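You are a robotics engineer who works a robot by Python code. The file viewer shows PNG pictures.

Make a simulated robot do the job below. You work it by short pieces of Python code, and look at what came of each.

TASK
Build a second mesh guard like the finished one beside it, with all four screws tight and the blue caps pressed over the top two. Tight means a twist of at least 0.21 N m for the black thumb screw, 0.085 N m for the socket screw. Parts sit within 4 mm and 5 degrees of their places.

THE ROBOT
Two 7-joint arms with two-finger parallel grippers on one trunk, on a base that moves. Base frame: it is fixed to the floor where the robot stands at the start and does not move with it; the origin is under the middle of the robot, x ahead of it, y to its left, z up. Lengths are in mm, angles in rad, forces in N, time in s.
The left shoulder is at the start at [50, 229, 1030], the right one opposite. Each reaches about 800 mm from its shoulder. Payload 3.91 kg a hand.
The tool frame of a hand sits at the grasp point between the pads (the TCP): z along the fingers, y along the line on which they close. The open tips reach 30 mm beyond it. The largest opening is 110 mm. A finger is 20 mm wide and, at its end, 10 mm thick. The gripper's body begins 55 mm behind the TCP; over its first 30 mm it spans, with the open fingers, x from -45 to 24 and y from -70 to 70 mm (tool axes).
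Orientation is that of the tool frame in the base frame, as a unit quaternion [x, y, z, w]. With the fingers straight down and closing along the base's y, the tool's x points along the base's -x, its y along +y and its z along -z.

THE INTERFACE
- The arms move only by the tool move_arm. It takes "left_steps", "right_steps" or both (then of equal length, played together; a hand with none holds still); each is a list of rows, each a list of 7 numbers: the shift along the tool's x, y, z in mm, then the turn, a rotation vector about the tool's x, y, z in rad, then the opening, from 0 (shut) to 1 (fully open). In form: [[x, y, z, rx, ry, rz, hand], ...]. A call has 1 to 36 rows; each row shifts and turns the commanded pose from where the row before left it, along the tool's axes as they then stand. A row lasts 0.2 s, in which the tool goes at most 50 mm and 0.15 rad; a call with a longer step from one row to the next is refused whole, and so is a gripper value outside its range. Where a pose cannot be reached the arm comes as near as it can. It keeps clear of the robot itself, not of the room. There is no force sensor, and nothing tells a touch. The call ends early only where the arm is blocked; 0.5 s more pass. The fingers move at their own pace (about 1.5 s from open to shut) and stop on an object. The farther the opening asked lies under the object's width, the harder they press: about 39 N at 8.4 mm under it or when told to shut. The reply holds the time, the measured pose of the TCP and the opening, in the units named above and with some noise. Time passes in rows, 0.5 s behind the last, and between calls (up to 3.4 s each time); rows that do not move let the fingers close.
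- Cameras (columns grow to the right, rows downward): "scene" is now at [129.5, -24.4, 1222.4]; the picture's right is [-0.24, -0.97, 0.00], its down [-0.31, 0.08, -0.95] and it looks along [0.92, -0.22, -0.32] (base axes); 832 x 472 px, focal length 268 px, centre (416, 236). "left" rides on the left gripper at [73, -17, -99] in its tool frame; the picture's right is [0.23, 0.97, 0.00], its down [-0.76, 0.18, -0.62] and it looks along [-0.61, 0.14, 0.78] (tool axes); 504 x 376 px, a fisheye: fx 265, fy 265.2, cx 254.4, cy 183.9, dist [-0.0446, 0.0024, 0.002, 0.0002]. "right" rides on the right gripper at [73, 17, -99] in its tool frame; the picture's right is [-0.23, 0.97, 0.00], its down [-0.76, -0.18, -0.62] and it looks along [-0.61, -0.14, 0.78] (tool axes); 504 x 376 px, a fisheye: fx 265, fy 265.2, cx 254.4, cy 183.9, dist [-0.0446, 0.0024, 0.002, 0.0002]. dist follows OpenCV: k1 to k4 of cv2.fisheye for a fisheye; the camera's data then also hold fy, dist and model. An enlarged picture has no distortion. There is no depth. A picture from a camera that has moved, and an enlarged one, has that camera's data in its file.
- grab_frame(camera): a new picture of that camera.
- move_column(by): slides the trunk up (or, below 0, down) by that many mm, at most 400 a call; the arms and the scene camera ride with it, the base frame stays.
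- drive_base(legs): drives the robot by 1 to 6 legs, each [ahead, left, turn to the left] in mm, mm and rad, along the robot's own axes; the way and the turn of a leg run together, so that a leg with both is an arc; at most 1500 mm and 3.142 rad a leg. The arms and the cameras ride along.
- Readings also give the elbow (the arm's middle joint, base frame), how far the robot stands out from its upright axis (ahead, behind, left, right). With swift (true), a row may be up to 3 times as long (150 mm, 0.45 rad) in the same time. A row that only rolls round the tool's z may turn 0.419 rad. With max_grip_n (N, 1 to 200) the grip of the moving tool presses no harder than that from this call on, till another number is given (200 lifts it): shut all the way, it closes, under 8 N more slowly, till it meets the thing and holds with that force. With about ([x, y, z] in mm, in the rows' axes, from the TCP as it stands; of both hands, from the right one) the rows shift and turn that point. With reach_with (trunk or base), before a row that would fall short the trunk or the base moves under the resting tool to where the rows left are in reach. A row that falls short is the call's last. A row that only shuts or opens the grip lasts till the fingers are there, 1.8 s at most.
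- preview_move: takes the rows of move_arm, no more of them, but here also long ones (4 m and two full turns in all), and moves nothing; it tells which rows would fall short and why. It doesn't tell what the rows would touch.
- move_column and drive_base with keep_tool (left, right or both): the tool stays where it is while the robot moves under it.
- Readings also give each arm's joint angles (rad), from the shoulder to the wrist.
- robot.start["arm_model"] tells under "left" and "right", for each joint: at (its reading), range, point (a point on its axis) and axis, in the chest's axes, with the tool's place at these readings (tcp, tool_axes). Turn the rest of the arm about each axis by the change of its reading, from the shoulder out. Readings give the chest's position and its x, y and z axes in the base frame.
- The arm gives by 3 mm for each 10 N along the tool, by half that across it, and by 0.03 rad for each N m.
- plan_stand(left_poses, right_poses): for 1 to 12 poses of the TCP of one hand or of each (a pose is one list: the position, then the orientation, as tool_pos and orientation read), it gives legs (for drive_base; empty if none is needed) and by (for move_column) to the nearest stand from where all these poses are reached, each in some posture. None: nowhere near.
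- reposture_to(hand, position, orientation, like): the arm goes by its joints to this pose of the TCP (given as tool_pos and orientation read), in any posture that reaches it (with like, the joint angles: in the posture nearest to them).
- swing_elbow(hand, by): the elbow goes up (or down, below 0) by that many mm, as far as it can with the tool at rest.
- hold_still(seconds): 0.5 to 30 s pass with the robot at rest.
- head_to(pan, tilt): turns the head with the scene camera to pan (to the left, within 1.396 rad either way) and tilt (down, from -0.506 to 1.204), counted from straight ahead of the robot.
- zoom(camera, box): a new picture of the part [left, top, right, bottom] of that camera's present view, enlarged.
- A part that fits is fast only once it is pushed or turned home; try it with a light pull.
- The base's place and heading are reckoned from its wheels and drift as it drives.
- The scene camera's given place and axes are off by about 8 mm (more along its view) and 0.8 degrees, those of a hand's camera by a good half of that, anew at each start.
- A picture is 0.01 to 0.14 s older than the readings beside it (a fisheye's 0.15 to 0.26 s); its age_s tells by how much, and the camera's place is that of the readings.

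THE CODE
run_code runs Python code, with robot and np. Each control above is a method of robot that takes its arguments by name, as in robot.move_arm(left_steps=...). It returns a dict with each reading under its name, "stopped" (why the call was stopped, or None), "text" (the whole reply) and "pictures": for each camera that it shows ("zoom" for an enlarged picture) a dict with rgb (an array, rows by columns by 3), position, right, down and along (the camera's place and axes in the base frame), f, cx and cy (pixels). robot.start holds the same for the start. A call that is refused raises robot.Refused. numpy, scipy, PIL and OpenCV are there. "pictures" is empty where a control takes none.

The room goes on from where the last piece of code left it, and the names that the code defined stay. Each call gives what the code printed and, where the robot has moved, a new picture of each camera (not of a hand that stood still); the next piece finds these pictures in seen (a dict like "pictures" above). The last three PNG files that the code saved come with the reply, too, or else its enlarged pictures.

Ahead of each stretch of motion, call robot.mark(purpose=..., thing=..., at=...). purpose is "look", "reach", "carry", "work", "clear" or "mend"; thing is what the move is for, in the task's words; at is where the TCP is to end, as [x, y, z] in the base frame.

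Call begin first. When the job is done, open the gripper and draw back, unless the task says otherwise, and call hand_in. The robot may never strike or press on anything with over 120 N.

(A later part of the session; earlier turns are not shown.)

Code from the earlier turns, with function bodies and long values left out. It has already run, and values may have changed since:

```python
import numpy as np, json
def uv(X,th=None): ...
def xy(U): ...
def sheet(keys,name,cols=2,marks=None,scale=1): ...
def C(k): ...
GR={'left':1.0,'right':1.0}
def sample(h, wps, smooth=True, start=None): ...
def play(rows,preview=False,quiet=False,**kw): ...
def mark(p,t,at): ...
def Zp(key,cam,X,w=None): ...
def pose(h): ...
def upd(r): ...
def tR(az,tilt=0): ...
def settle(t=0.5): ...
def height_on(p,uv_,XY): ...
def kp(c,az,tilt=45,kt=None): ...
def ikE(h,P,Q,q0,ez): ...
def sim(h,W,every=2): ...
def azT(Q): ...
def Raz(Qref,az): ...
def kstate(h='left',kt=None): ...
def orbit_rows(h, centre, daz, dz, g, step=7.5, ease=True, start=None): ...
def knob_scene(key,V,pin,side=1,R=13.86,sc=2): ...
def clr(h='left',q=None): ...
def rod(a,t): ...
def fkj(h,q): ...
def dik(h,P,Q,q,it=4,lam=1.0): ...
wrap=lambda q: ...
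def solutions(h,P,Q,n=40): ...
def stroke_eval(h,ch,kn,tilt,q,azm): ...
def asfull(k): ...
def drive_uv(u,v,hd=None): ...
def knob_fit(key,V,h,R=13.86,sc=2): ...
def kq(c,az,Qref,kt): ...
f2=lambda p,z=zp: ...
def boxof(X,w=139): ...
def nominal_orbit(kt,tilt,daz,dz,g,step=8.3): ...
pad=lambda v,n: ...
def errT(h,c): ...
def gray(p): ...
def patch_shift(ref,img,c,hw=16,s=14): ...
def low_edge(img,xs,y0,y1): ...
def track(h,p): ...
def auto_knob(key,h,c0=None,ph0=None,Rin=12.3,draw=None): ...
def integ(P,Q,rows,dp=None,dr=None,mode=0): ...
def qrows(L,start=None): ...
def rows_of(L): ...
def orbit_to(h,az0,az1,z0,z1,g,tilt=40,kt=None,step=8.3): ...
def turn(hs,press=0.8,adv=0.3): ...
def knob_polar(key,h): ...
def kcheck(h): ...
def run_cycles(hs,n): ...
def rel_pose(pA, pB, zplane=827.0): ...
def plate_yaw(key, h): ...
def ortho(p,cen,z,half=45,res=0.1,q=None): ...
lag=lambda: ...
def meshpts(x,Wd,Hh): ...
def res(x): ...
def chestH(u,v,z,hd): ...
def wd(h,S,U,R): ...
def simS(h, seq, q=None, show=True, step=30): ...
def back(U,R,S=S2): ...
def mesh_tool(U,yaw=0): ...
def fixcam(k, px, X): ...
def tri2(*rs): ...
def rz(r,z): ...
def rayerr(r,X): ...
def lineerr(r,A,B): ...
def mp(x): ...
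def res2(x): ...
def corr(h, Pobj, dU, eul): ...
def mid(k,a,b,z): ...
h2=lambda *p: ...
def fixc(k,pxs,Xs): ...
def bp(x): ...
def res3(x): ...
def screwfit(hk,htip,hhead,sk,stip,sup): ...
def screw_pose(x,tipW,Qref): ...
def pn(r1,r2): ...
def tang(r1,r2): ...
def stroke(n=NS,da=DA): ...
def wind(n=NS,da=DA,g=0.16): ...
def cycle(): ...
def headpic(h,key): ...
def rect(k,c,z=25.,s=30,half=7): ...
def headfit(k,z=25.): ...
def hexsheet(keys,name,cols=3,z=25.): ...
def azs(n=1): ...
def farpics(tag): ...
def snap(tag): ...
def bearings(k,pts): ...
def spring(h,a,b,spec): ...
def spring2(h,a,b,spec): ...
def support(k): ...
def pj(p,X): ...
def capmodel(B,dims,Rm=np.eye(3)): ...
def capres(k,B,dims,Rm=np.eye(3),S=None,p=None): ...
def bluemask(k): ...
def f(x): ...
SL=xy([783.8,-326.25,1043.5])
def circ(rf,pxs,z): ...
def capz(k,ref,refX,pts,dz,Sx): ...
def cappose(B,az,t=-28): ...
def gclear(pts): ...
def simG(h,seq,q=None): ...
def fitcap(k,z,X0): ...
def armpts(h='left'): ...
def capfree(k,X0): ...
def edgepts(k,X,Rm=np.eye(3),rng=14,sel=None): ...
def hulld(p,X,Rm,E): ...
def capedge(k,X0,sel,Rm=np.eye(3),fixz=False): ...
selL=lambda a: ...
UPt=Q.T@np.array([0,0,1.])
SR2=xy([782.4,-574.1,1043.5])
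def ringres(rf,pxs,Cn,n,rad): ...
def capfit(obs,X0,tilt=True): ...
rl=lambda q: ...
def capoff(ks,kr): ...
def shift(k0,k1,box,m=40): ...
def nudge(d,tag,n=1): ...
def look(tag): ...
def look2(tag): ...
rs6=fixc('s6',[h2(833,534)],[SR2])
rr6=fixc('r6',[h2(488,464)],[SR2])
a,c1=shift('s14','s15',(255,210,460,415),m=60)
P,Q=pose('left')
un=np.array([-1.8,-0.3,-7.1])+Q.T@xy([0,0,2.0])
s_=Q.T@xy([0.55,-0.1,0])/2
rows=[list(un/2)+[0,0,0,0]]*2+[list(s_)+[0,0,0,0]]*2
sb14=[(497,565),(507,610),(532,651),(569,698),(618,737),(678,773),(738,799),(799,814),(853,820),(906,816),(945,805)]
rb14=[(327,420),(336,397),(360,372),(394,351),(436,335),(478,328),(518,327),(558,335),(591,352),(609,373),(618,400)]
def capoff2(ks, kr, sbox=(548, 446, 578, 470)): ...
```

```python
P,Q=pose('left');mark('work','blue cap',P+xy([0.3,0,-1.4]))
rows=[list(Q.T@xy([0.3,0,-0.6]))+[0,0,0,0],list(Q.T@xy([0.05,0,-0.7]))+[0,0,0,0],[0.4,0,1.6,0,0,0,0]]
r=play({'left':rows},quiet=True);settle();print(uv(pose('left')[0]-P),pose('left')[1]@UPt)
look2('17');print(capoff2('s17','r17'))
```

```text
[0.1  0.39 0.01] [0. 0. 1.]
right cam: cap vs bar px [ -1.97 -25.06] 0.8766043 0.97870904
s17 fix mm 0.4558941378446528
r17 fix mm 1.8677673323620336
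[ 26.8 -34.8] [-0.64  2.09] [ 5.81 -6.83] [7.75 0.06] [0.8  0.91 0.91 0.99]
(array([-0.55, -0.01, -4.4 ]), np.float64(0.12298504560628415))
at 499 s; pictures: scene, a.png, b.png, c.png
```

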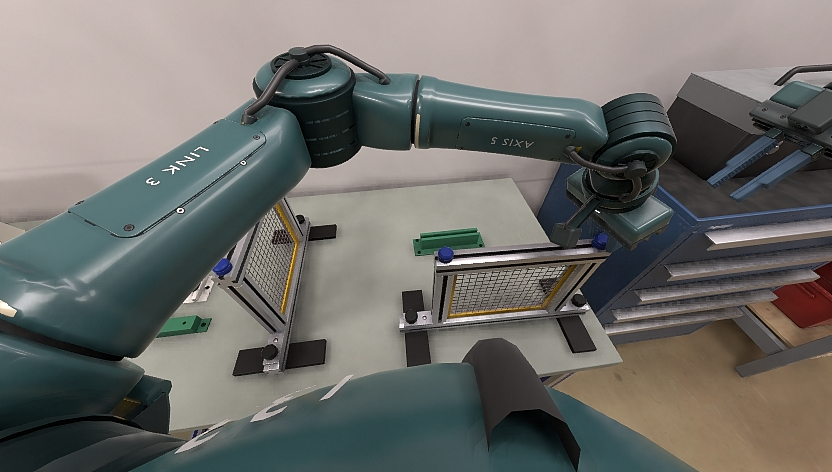

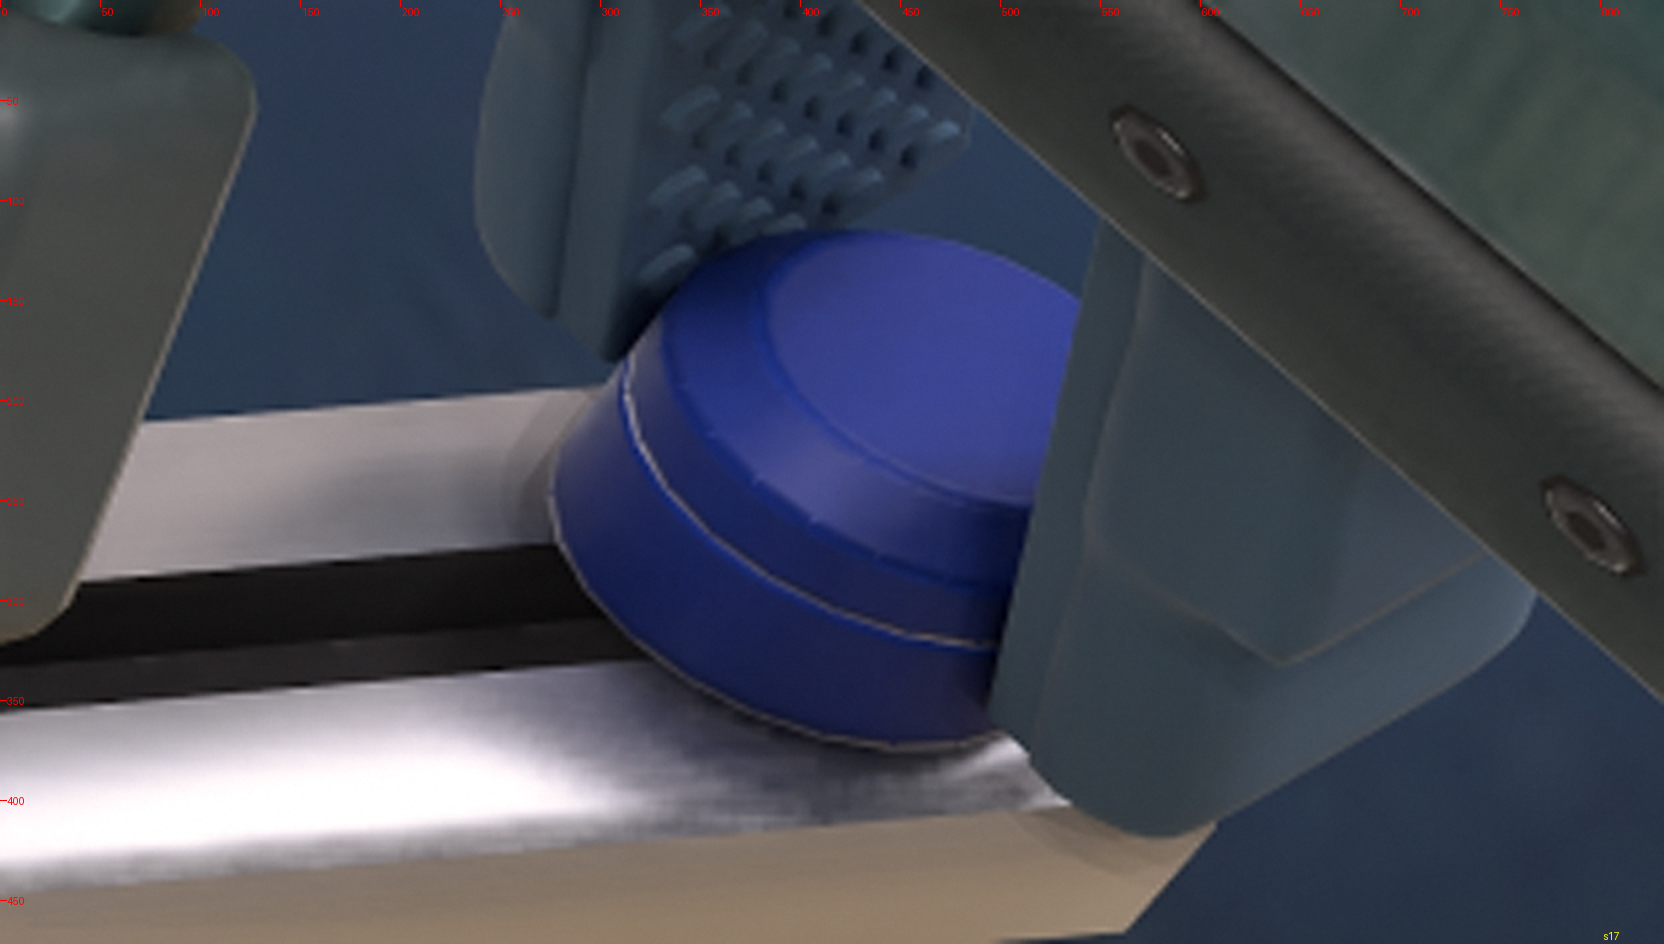

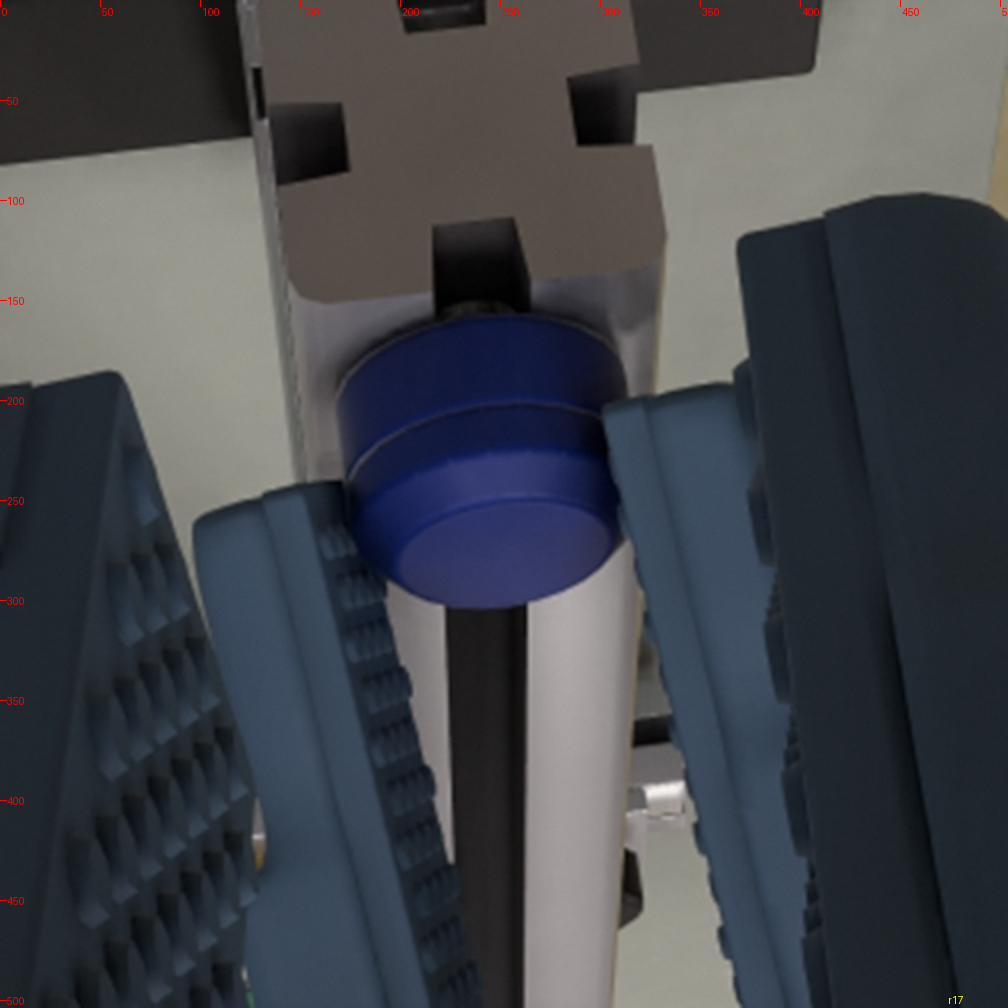

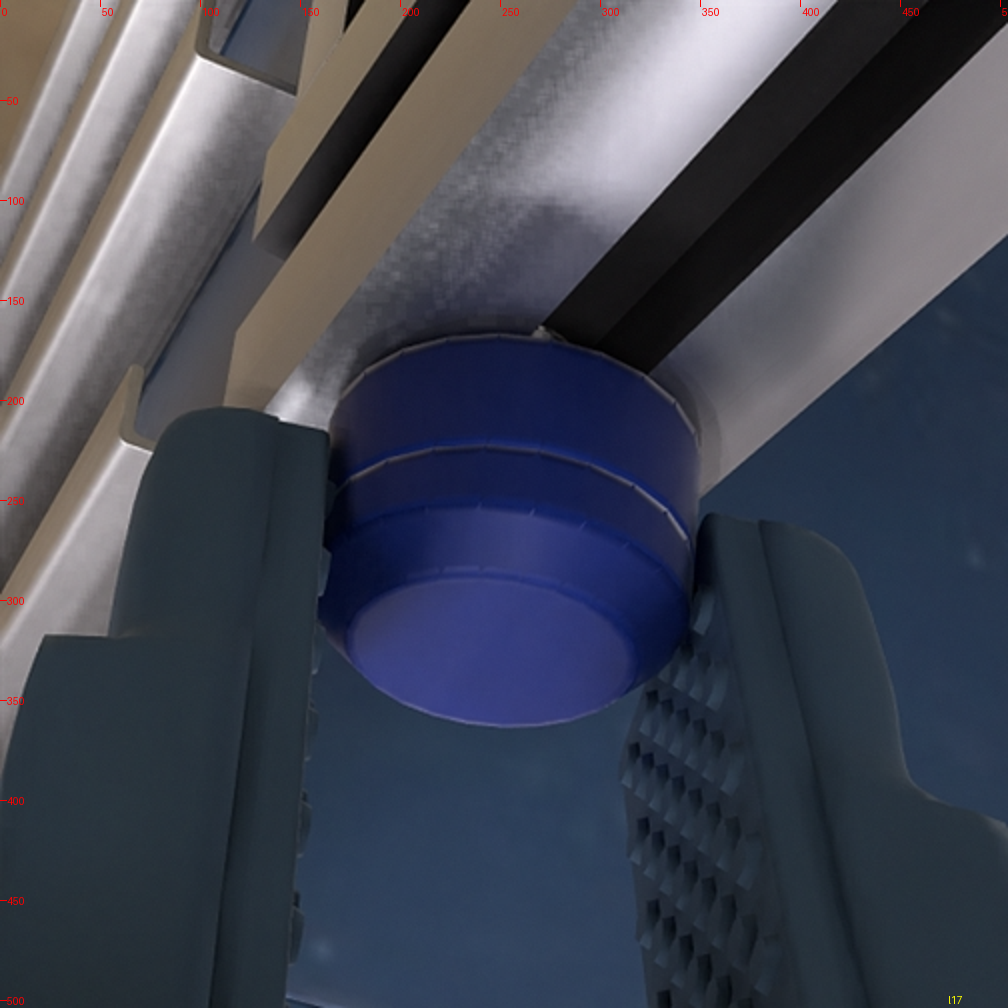

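```python
P,Q=pose('left');mark('work','blue cap',P+xy([0,0,-1.0]))
rows=[[0.5,-0.05,2.1,0,0,0,0]]*3
r=play({'left':rows},quiet=True);settle();print(uv(pose('left')[0]-P),pose('left')[1]@UPt)
look2('18');print(capoff2('s18','r18'))
```

```text
[-1.19 -0.27 -0.98] [0. 0. 1.]
right cam: cap vs bar px [ -1.42 -27.52] 0.84135467 0.95198786
s18 fix mm 0.4161448786823733
r18 fix mm 3.687710548930785
[ 24.65 -28.87] [2.21 1.02] [  2.6  -15.49] [ 4.02 -6.12] [0.67 0.88 0.88 0.97]
(array([-0.8 ,  0.43, -5.08]), np.float64(0.09745914891947181))
at 500 s; pictures: scene, a.png, b.png, c.png
```

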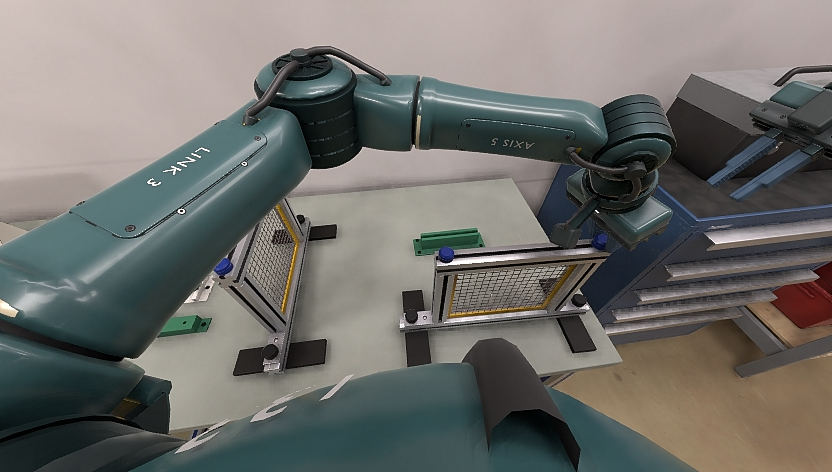

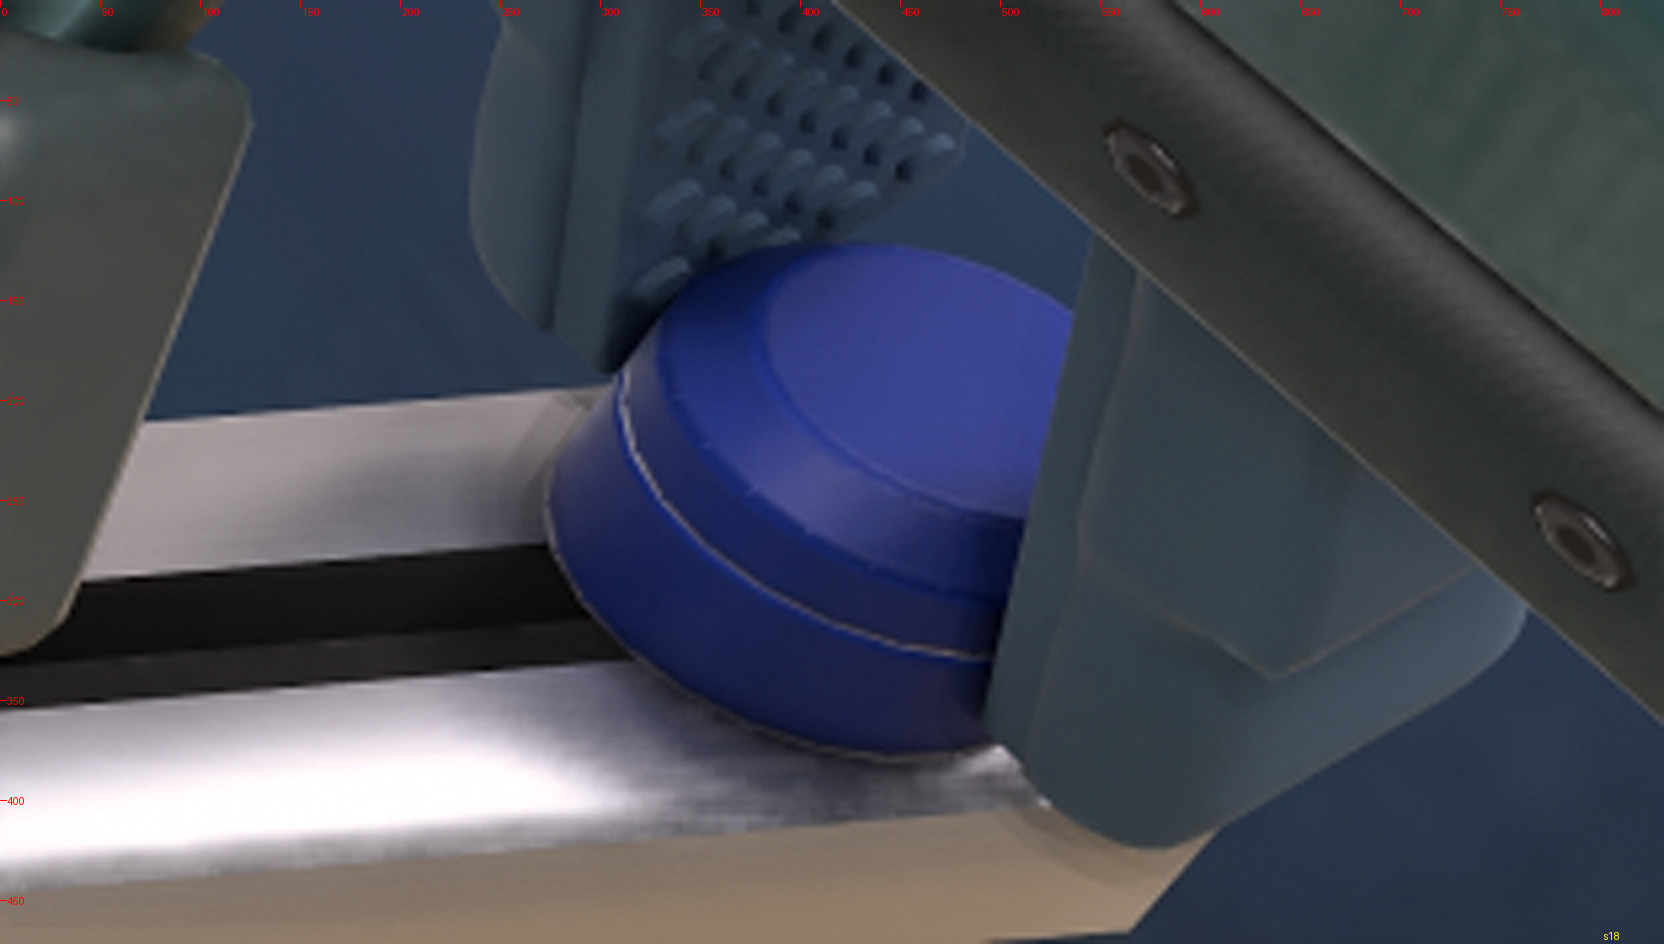

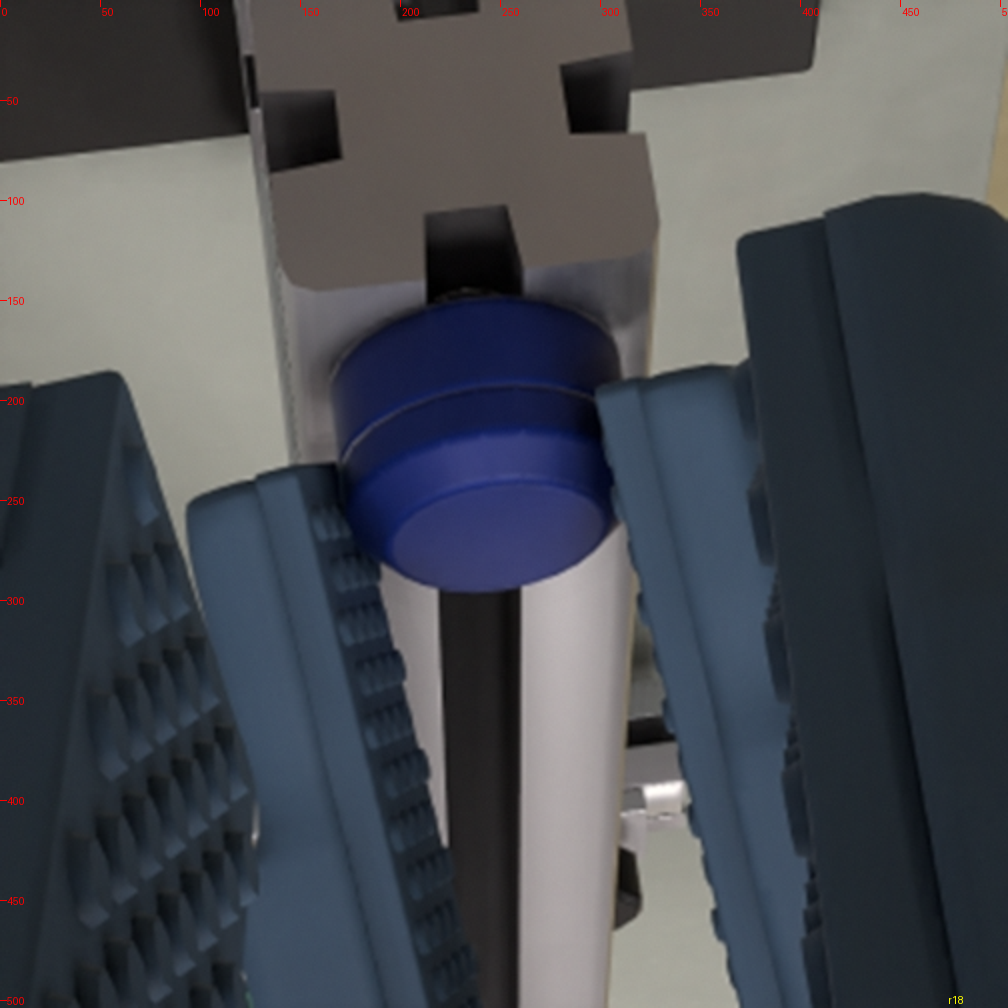

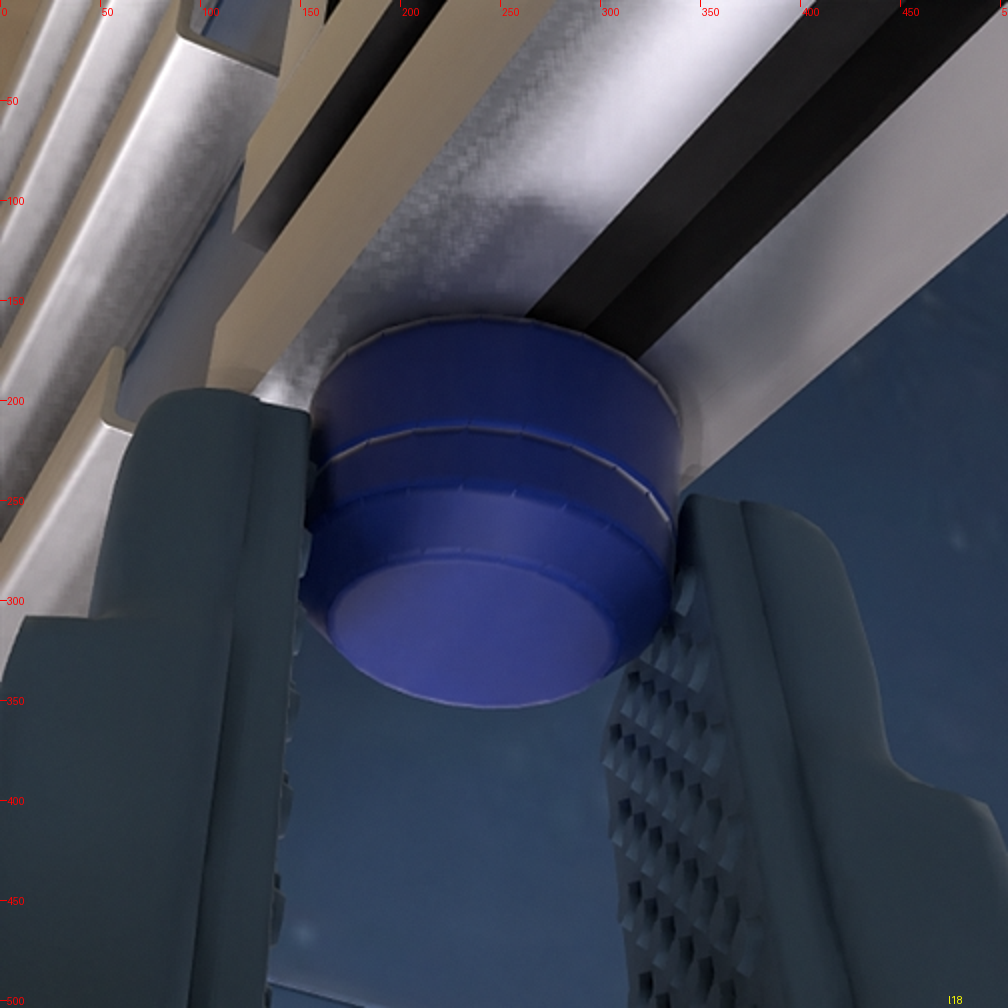

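```python
P,Q=pose('left');mark('work','blue cap',P+xy([0,0,-0.3]))
rows=[[0.35,-0.1,1.4,0,0,0,0]]*2
r=play({'left':rows},quiet=True);settle();print(uv(pose('left')[0]-P),pose('left')[1]@UPt)
look2('19');print(capoff2('s19','r19'))
```

```text
[ 0.48 -0.4  -0.48] [0. 0. 1.]
right cam: cap vs bar px [ -1.24 -27.48] 0.82976985 0.95539814
s19 fix mm 0.39268739195652785
r19 fix mm 3.677701579569622
[ 25.36 -28.29] [3.07 0.86] [  1.59 -18.65] [ 2.82 -9.32] [0.63 0.87 0.88 0.96]
(array([-0.87,  0.51, -5.1 ]), np.float64(0.08962429514636808))
at 502 s; pictures: scene, a.png, b.png, c.png
```

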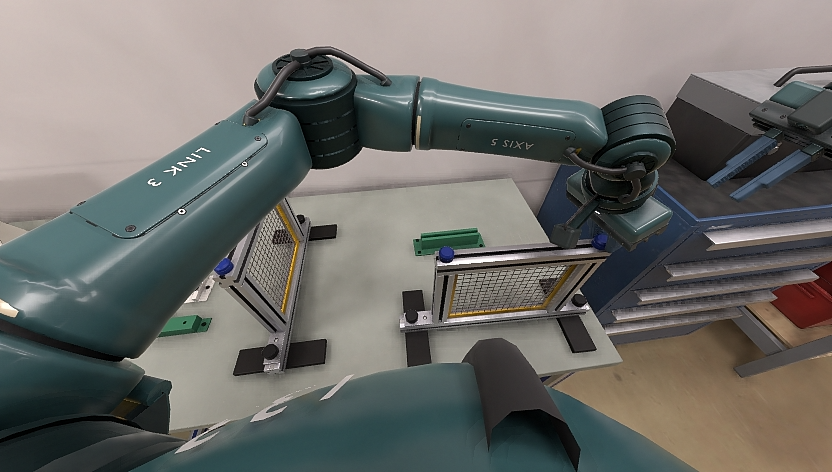

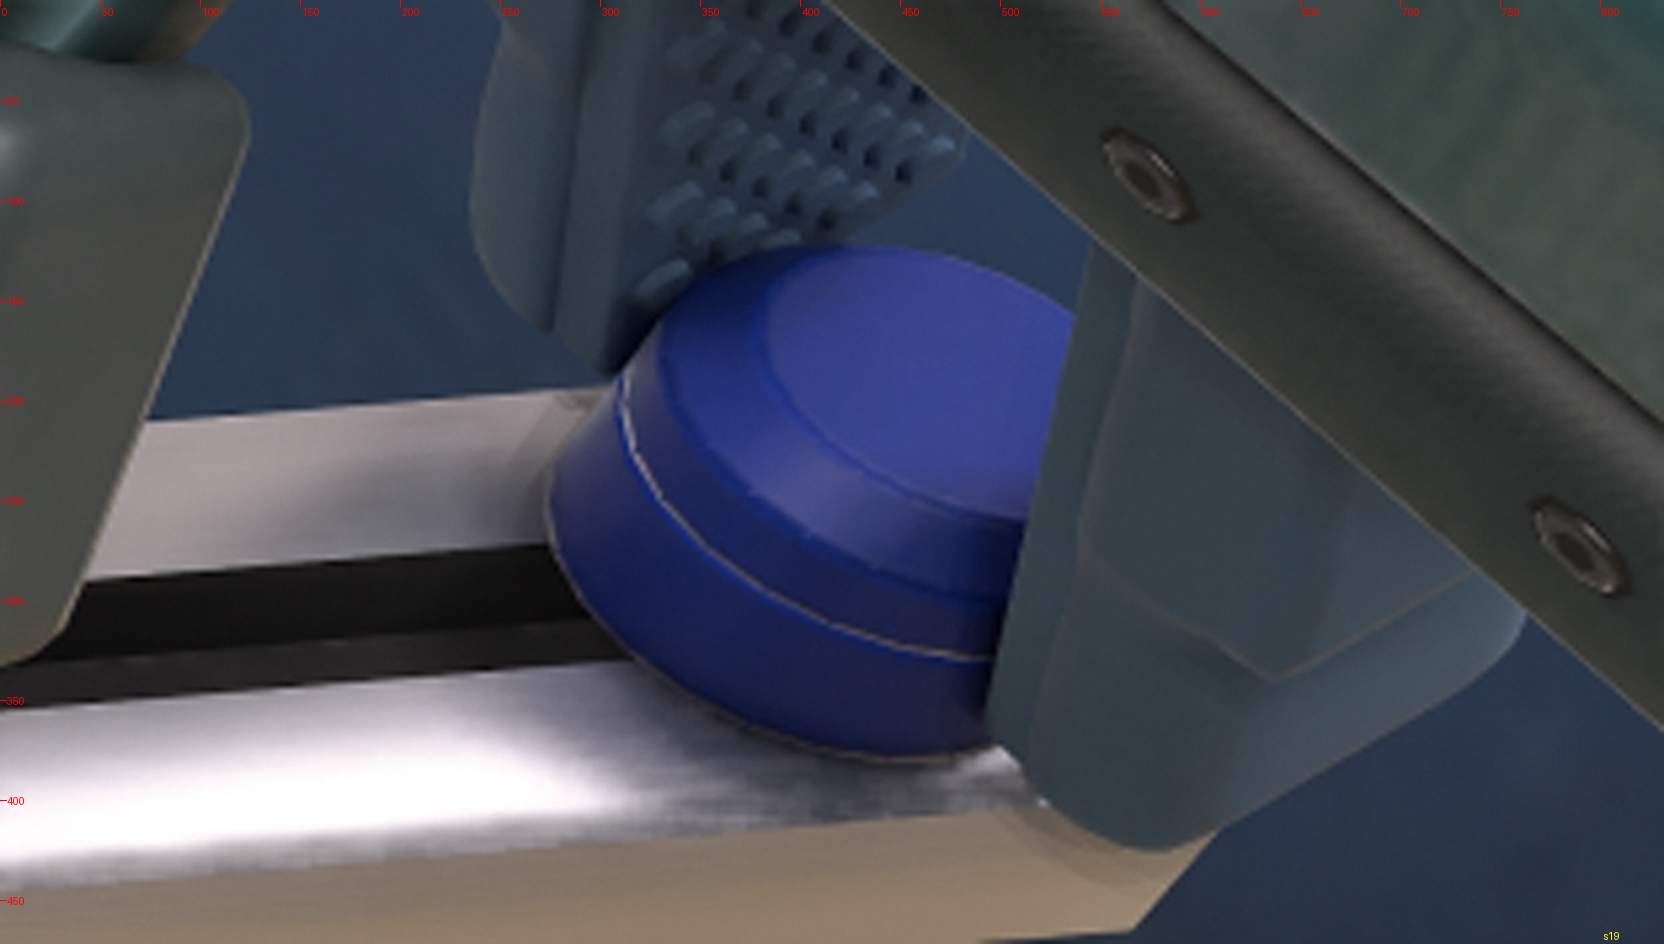

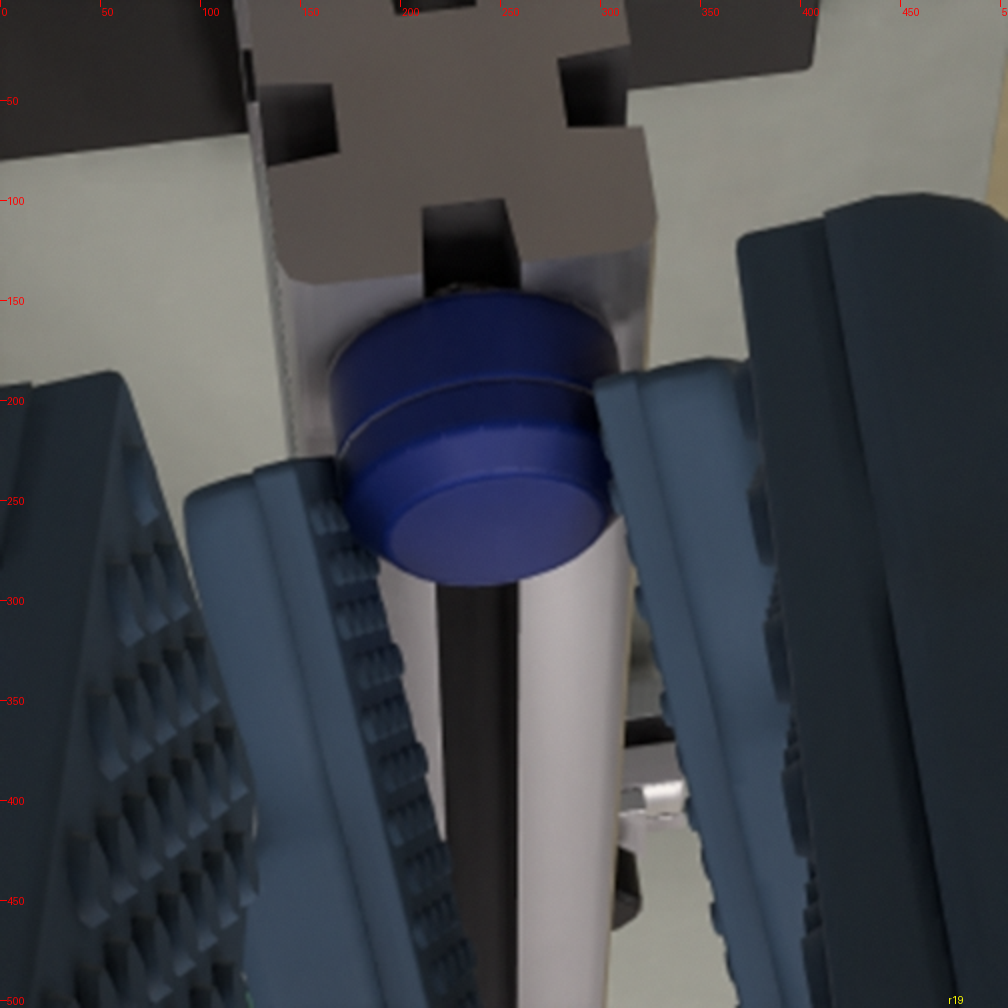

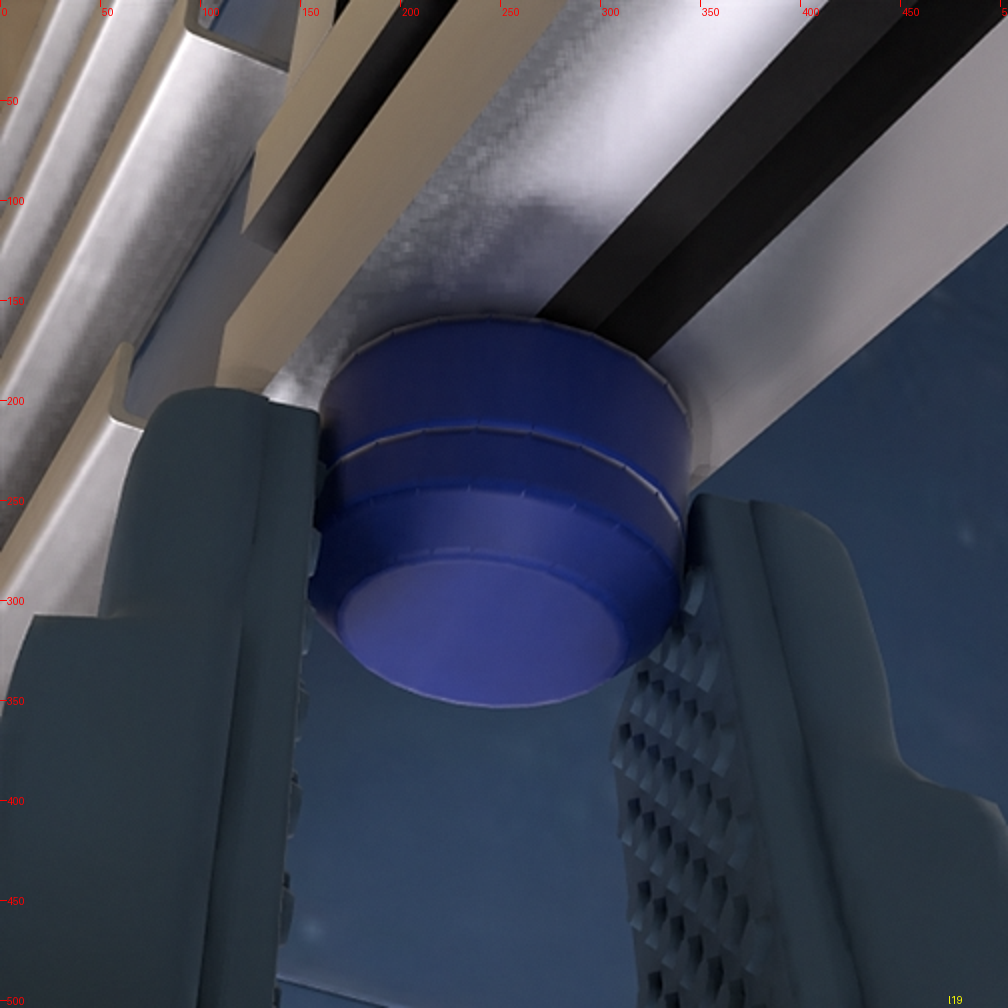

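```python
P,Q=pose('left');mark('work','blue cap',P+xy([0,0,0.5]))
un=np.array([-2.6,0.35,-10.7])+Q.T@xy([-0.35,0,0.4])
rows=[list(un/2)+[0,0,0,0]]*2+[[-0.3,0,-1.15,0,0,0,0]]*2
r=play({'left':rows},quiet=True);settle();print(uv(pose('left')[0]-P),pose('left')[1]@UPt)
look2('20');print(capoff2('s20','r20'))
```

```text
[-0.5  -0.2   0.89] [ 0.   -0.01  1.  ]
right cam: cap vs bar px [ -1.4  -28.53] 0.90566677 0.975257
s20 fix mm 0.50552644297899
r20 fix mm 3.752462148776909
[ 20.71 -26.84] [0.08 2.08] [  2.15 -24.11] [  3.48 -13.83] [0.67 0.88 0.96 0.96]
(array([-0.75,  0.34, -5.31]), np.float64(0.12103953395265785))
at 503 s; pictures: scene, a.png, b.png, c.png
```

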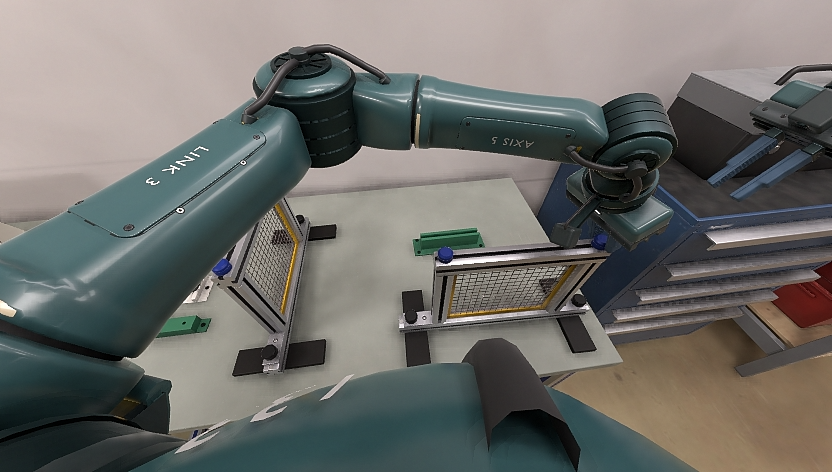

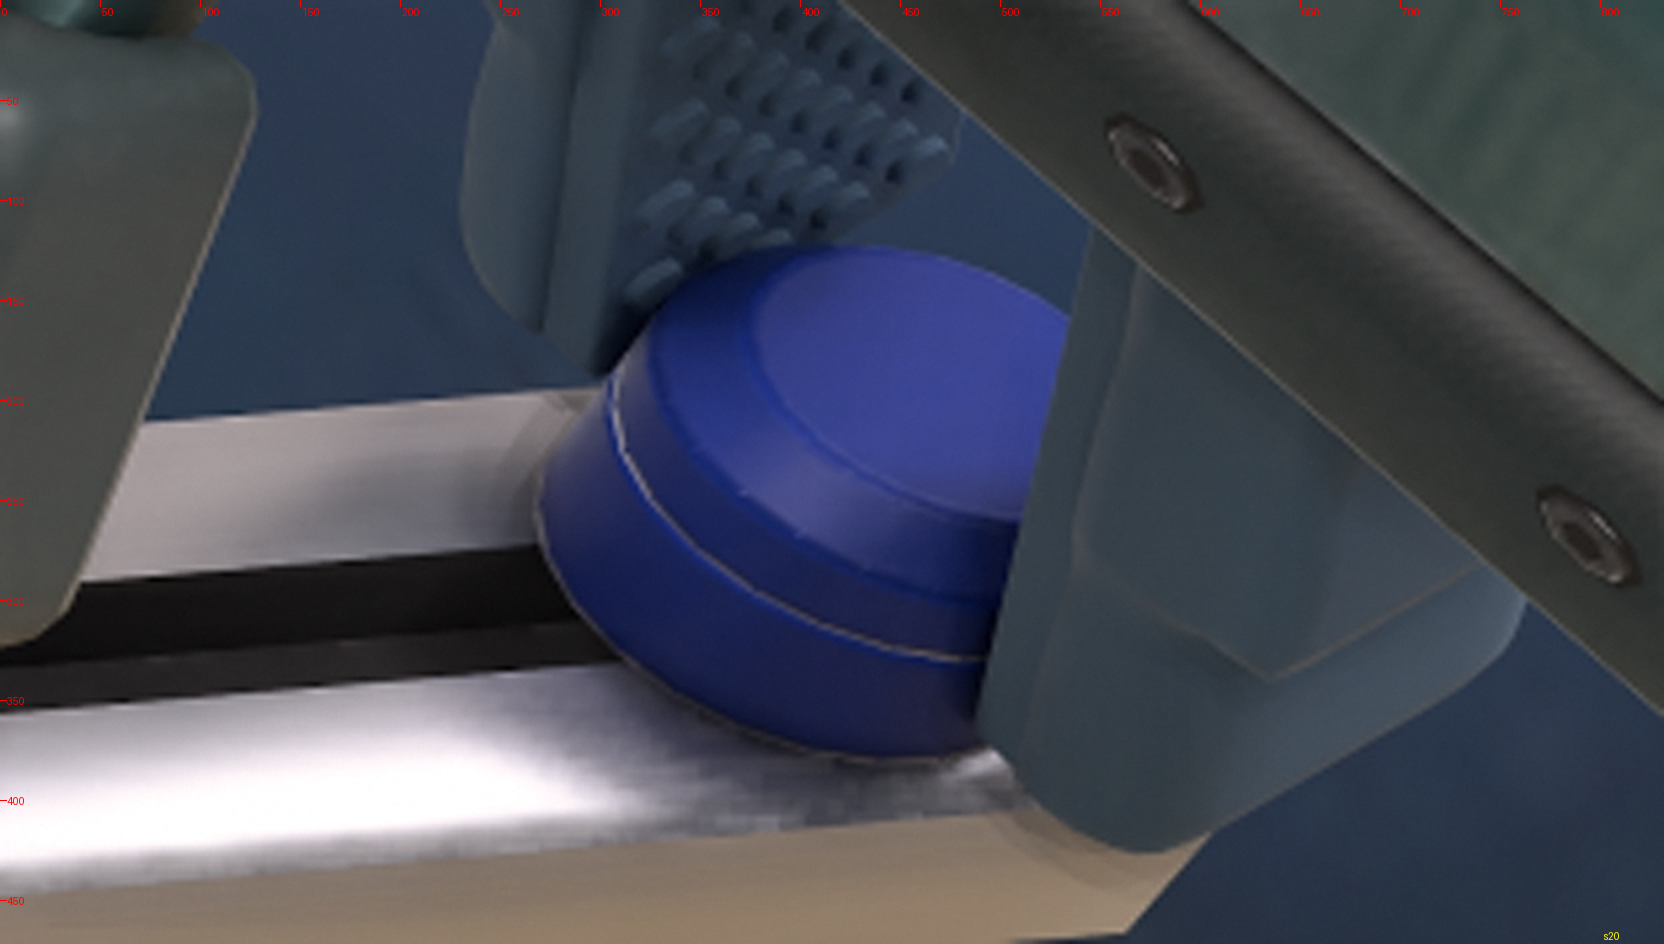

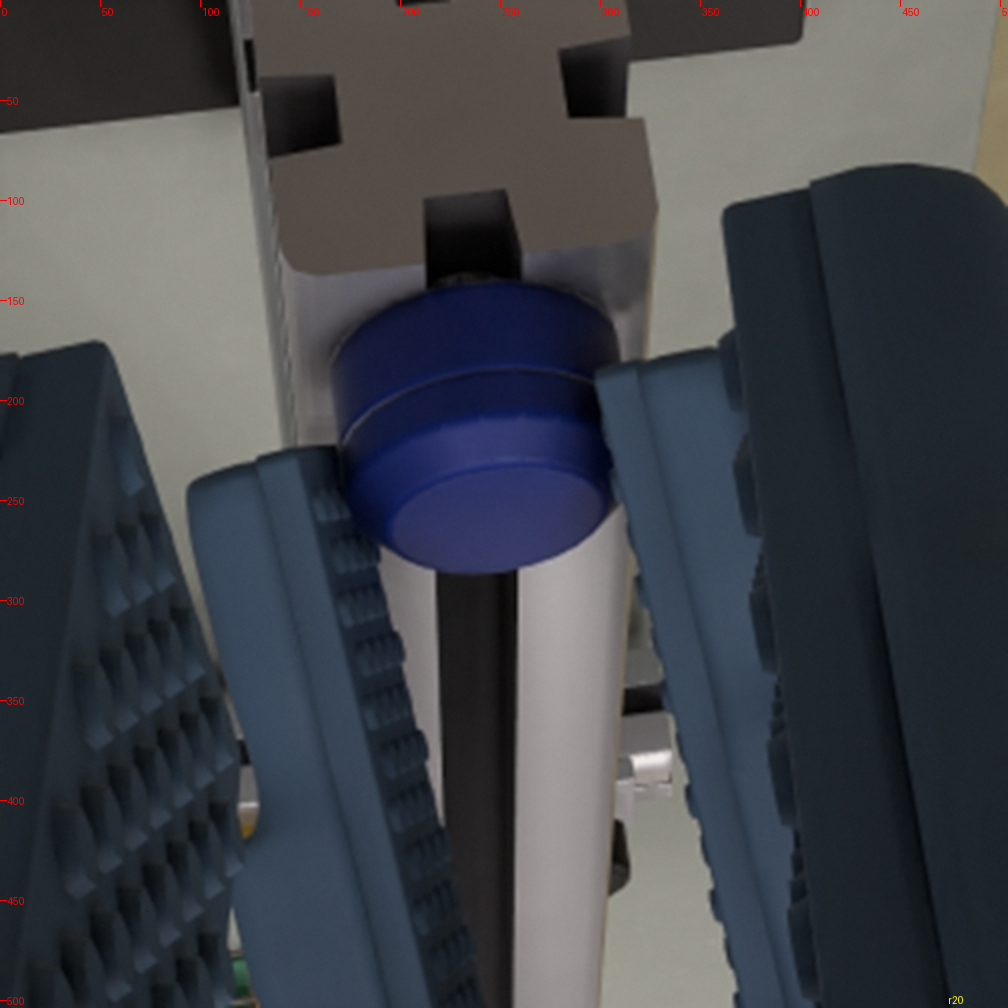

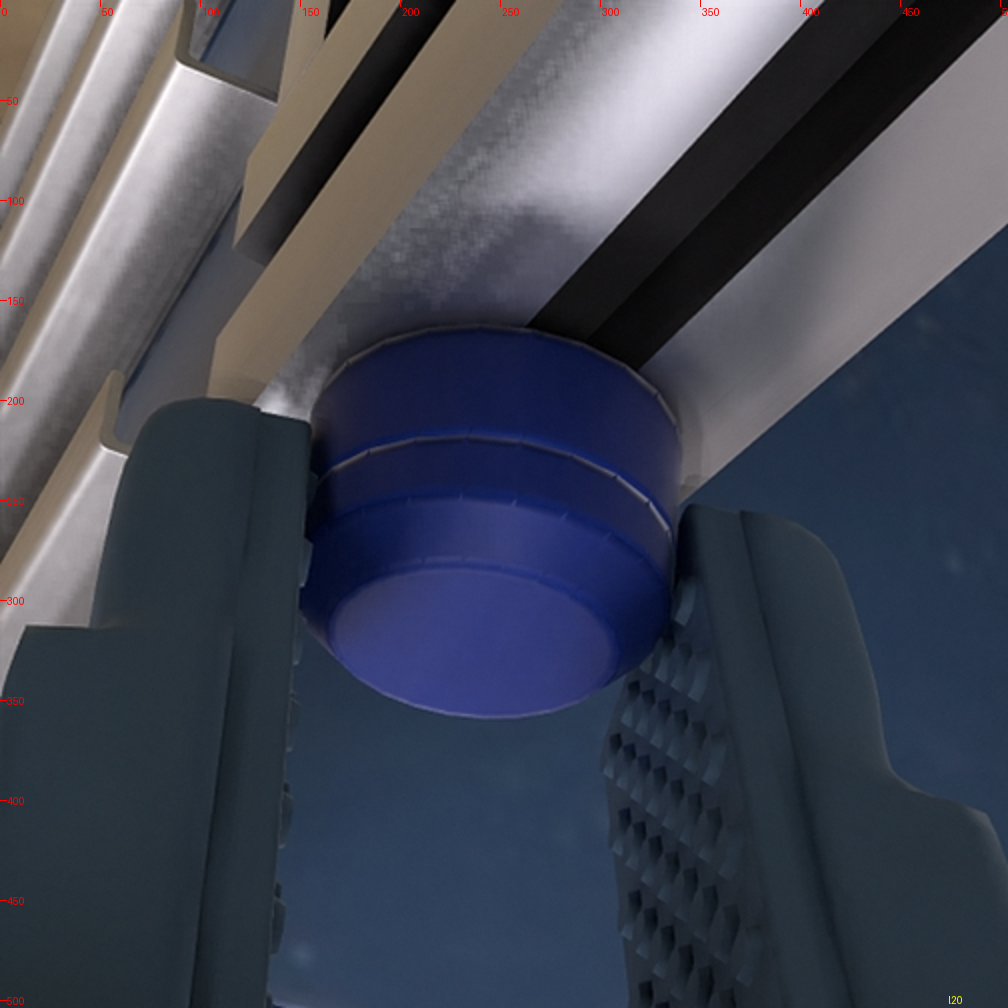

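```python
P,Q=pose('left');Pr,Qr=pose('right')
PE=xy([780,-380,1190]);mark('clear','blue cap',PE)
pre=[[0.6,0,2.3,0,0,0,0],[0,0,0,0,0,0,0.36]]
GR['left']=0.36
L=rows_of(sample('left',[dict(p=P+xy([0,6,30]),v=16,g=0.36),dict(p=P+xy([0,40,85]),g=1.0),dict(p=PE,R=tR(125,-15),g=1.0)]))
Rr_=rows_of(sample('right',[dict(p=Pr-45*Qr[:,2],g=1.0,n=len(L)-1)]))
rowsL=pre+L;rowsR=[[0,0,0,0,0,0,GR['right']]]*2+Rr_
print(len(rowsL),len(rowsR),GR)
play({'left':rowsL,'right':rowsR},preview=True)
```

```text
11 11 {'left': 0.36, 'right': 0.2}
11 rows: every row is in reach
at 503 s; pictures: scene
```

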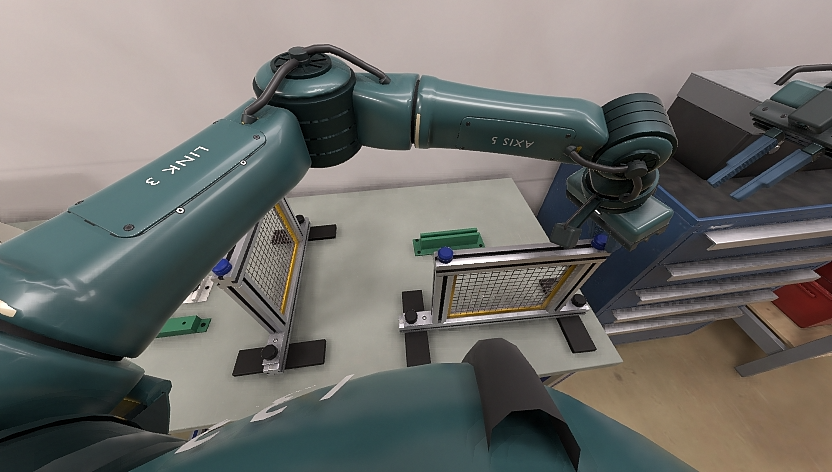

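```python
mark('clear','blue cap',PE)
r=play({'left':rowsL,'right':rowsR});settle(1.0)
W_=armpts();print(np.round(W_),gclear(W_[:3]))
Zp('s21','scene',SR2+[0,0,0],w=48);Zp('r21','right',SR2+[0,0,2],w=50);Zp('r22','right',SL+[0,0,2],w=30);Zp('s22','scene',SL+[0,0,0],w=48)
sheet(['s21','s22'],'a.png',cols=1,scale=2);sheet(['r21'],'b.png',cols=1,scale=2);sheet(['r22'],'c.png',cols=1,scale=2)
```

```text
t 505.8 stopped None
left [ 680.2  -541.71 1189.11] az 112.09 zaxis [0.1017, -0.2478, -0.9635] gap 109.8 q [1.93, 0.307, -1.496, 1.874, -1.405, 1.477, -2.217] elb [798.4, -229.3, 1344.8]
right [ 615.91 -912.92 1187.08] az 267.44 zaxis [0.024, 0.5338, -0.8453] gap 110.1 q [1.951, 0.843, -1.929, 0.86, -0.81, 1.918, 1.211] elb [362.2, -847.1, 1312.9]
  > left joints allow a turn about the tool's z of: [0.698, -6.109]
  > right joints allow a turn about the tool's z of: [1.92, -4.189]
[[ 535.  -39. 1238.]
 [ 826.  -49. 1345.]
 [ 751. -339. 1372.]
 [ 785. -387. 1161.]] 262
at 507 s; pictures: scene, right, left, a.png, b.png, c.png
```

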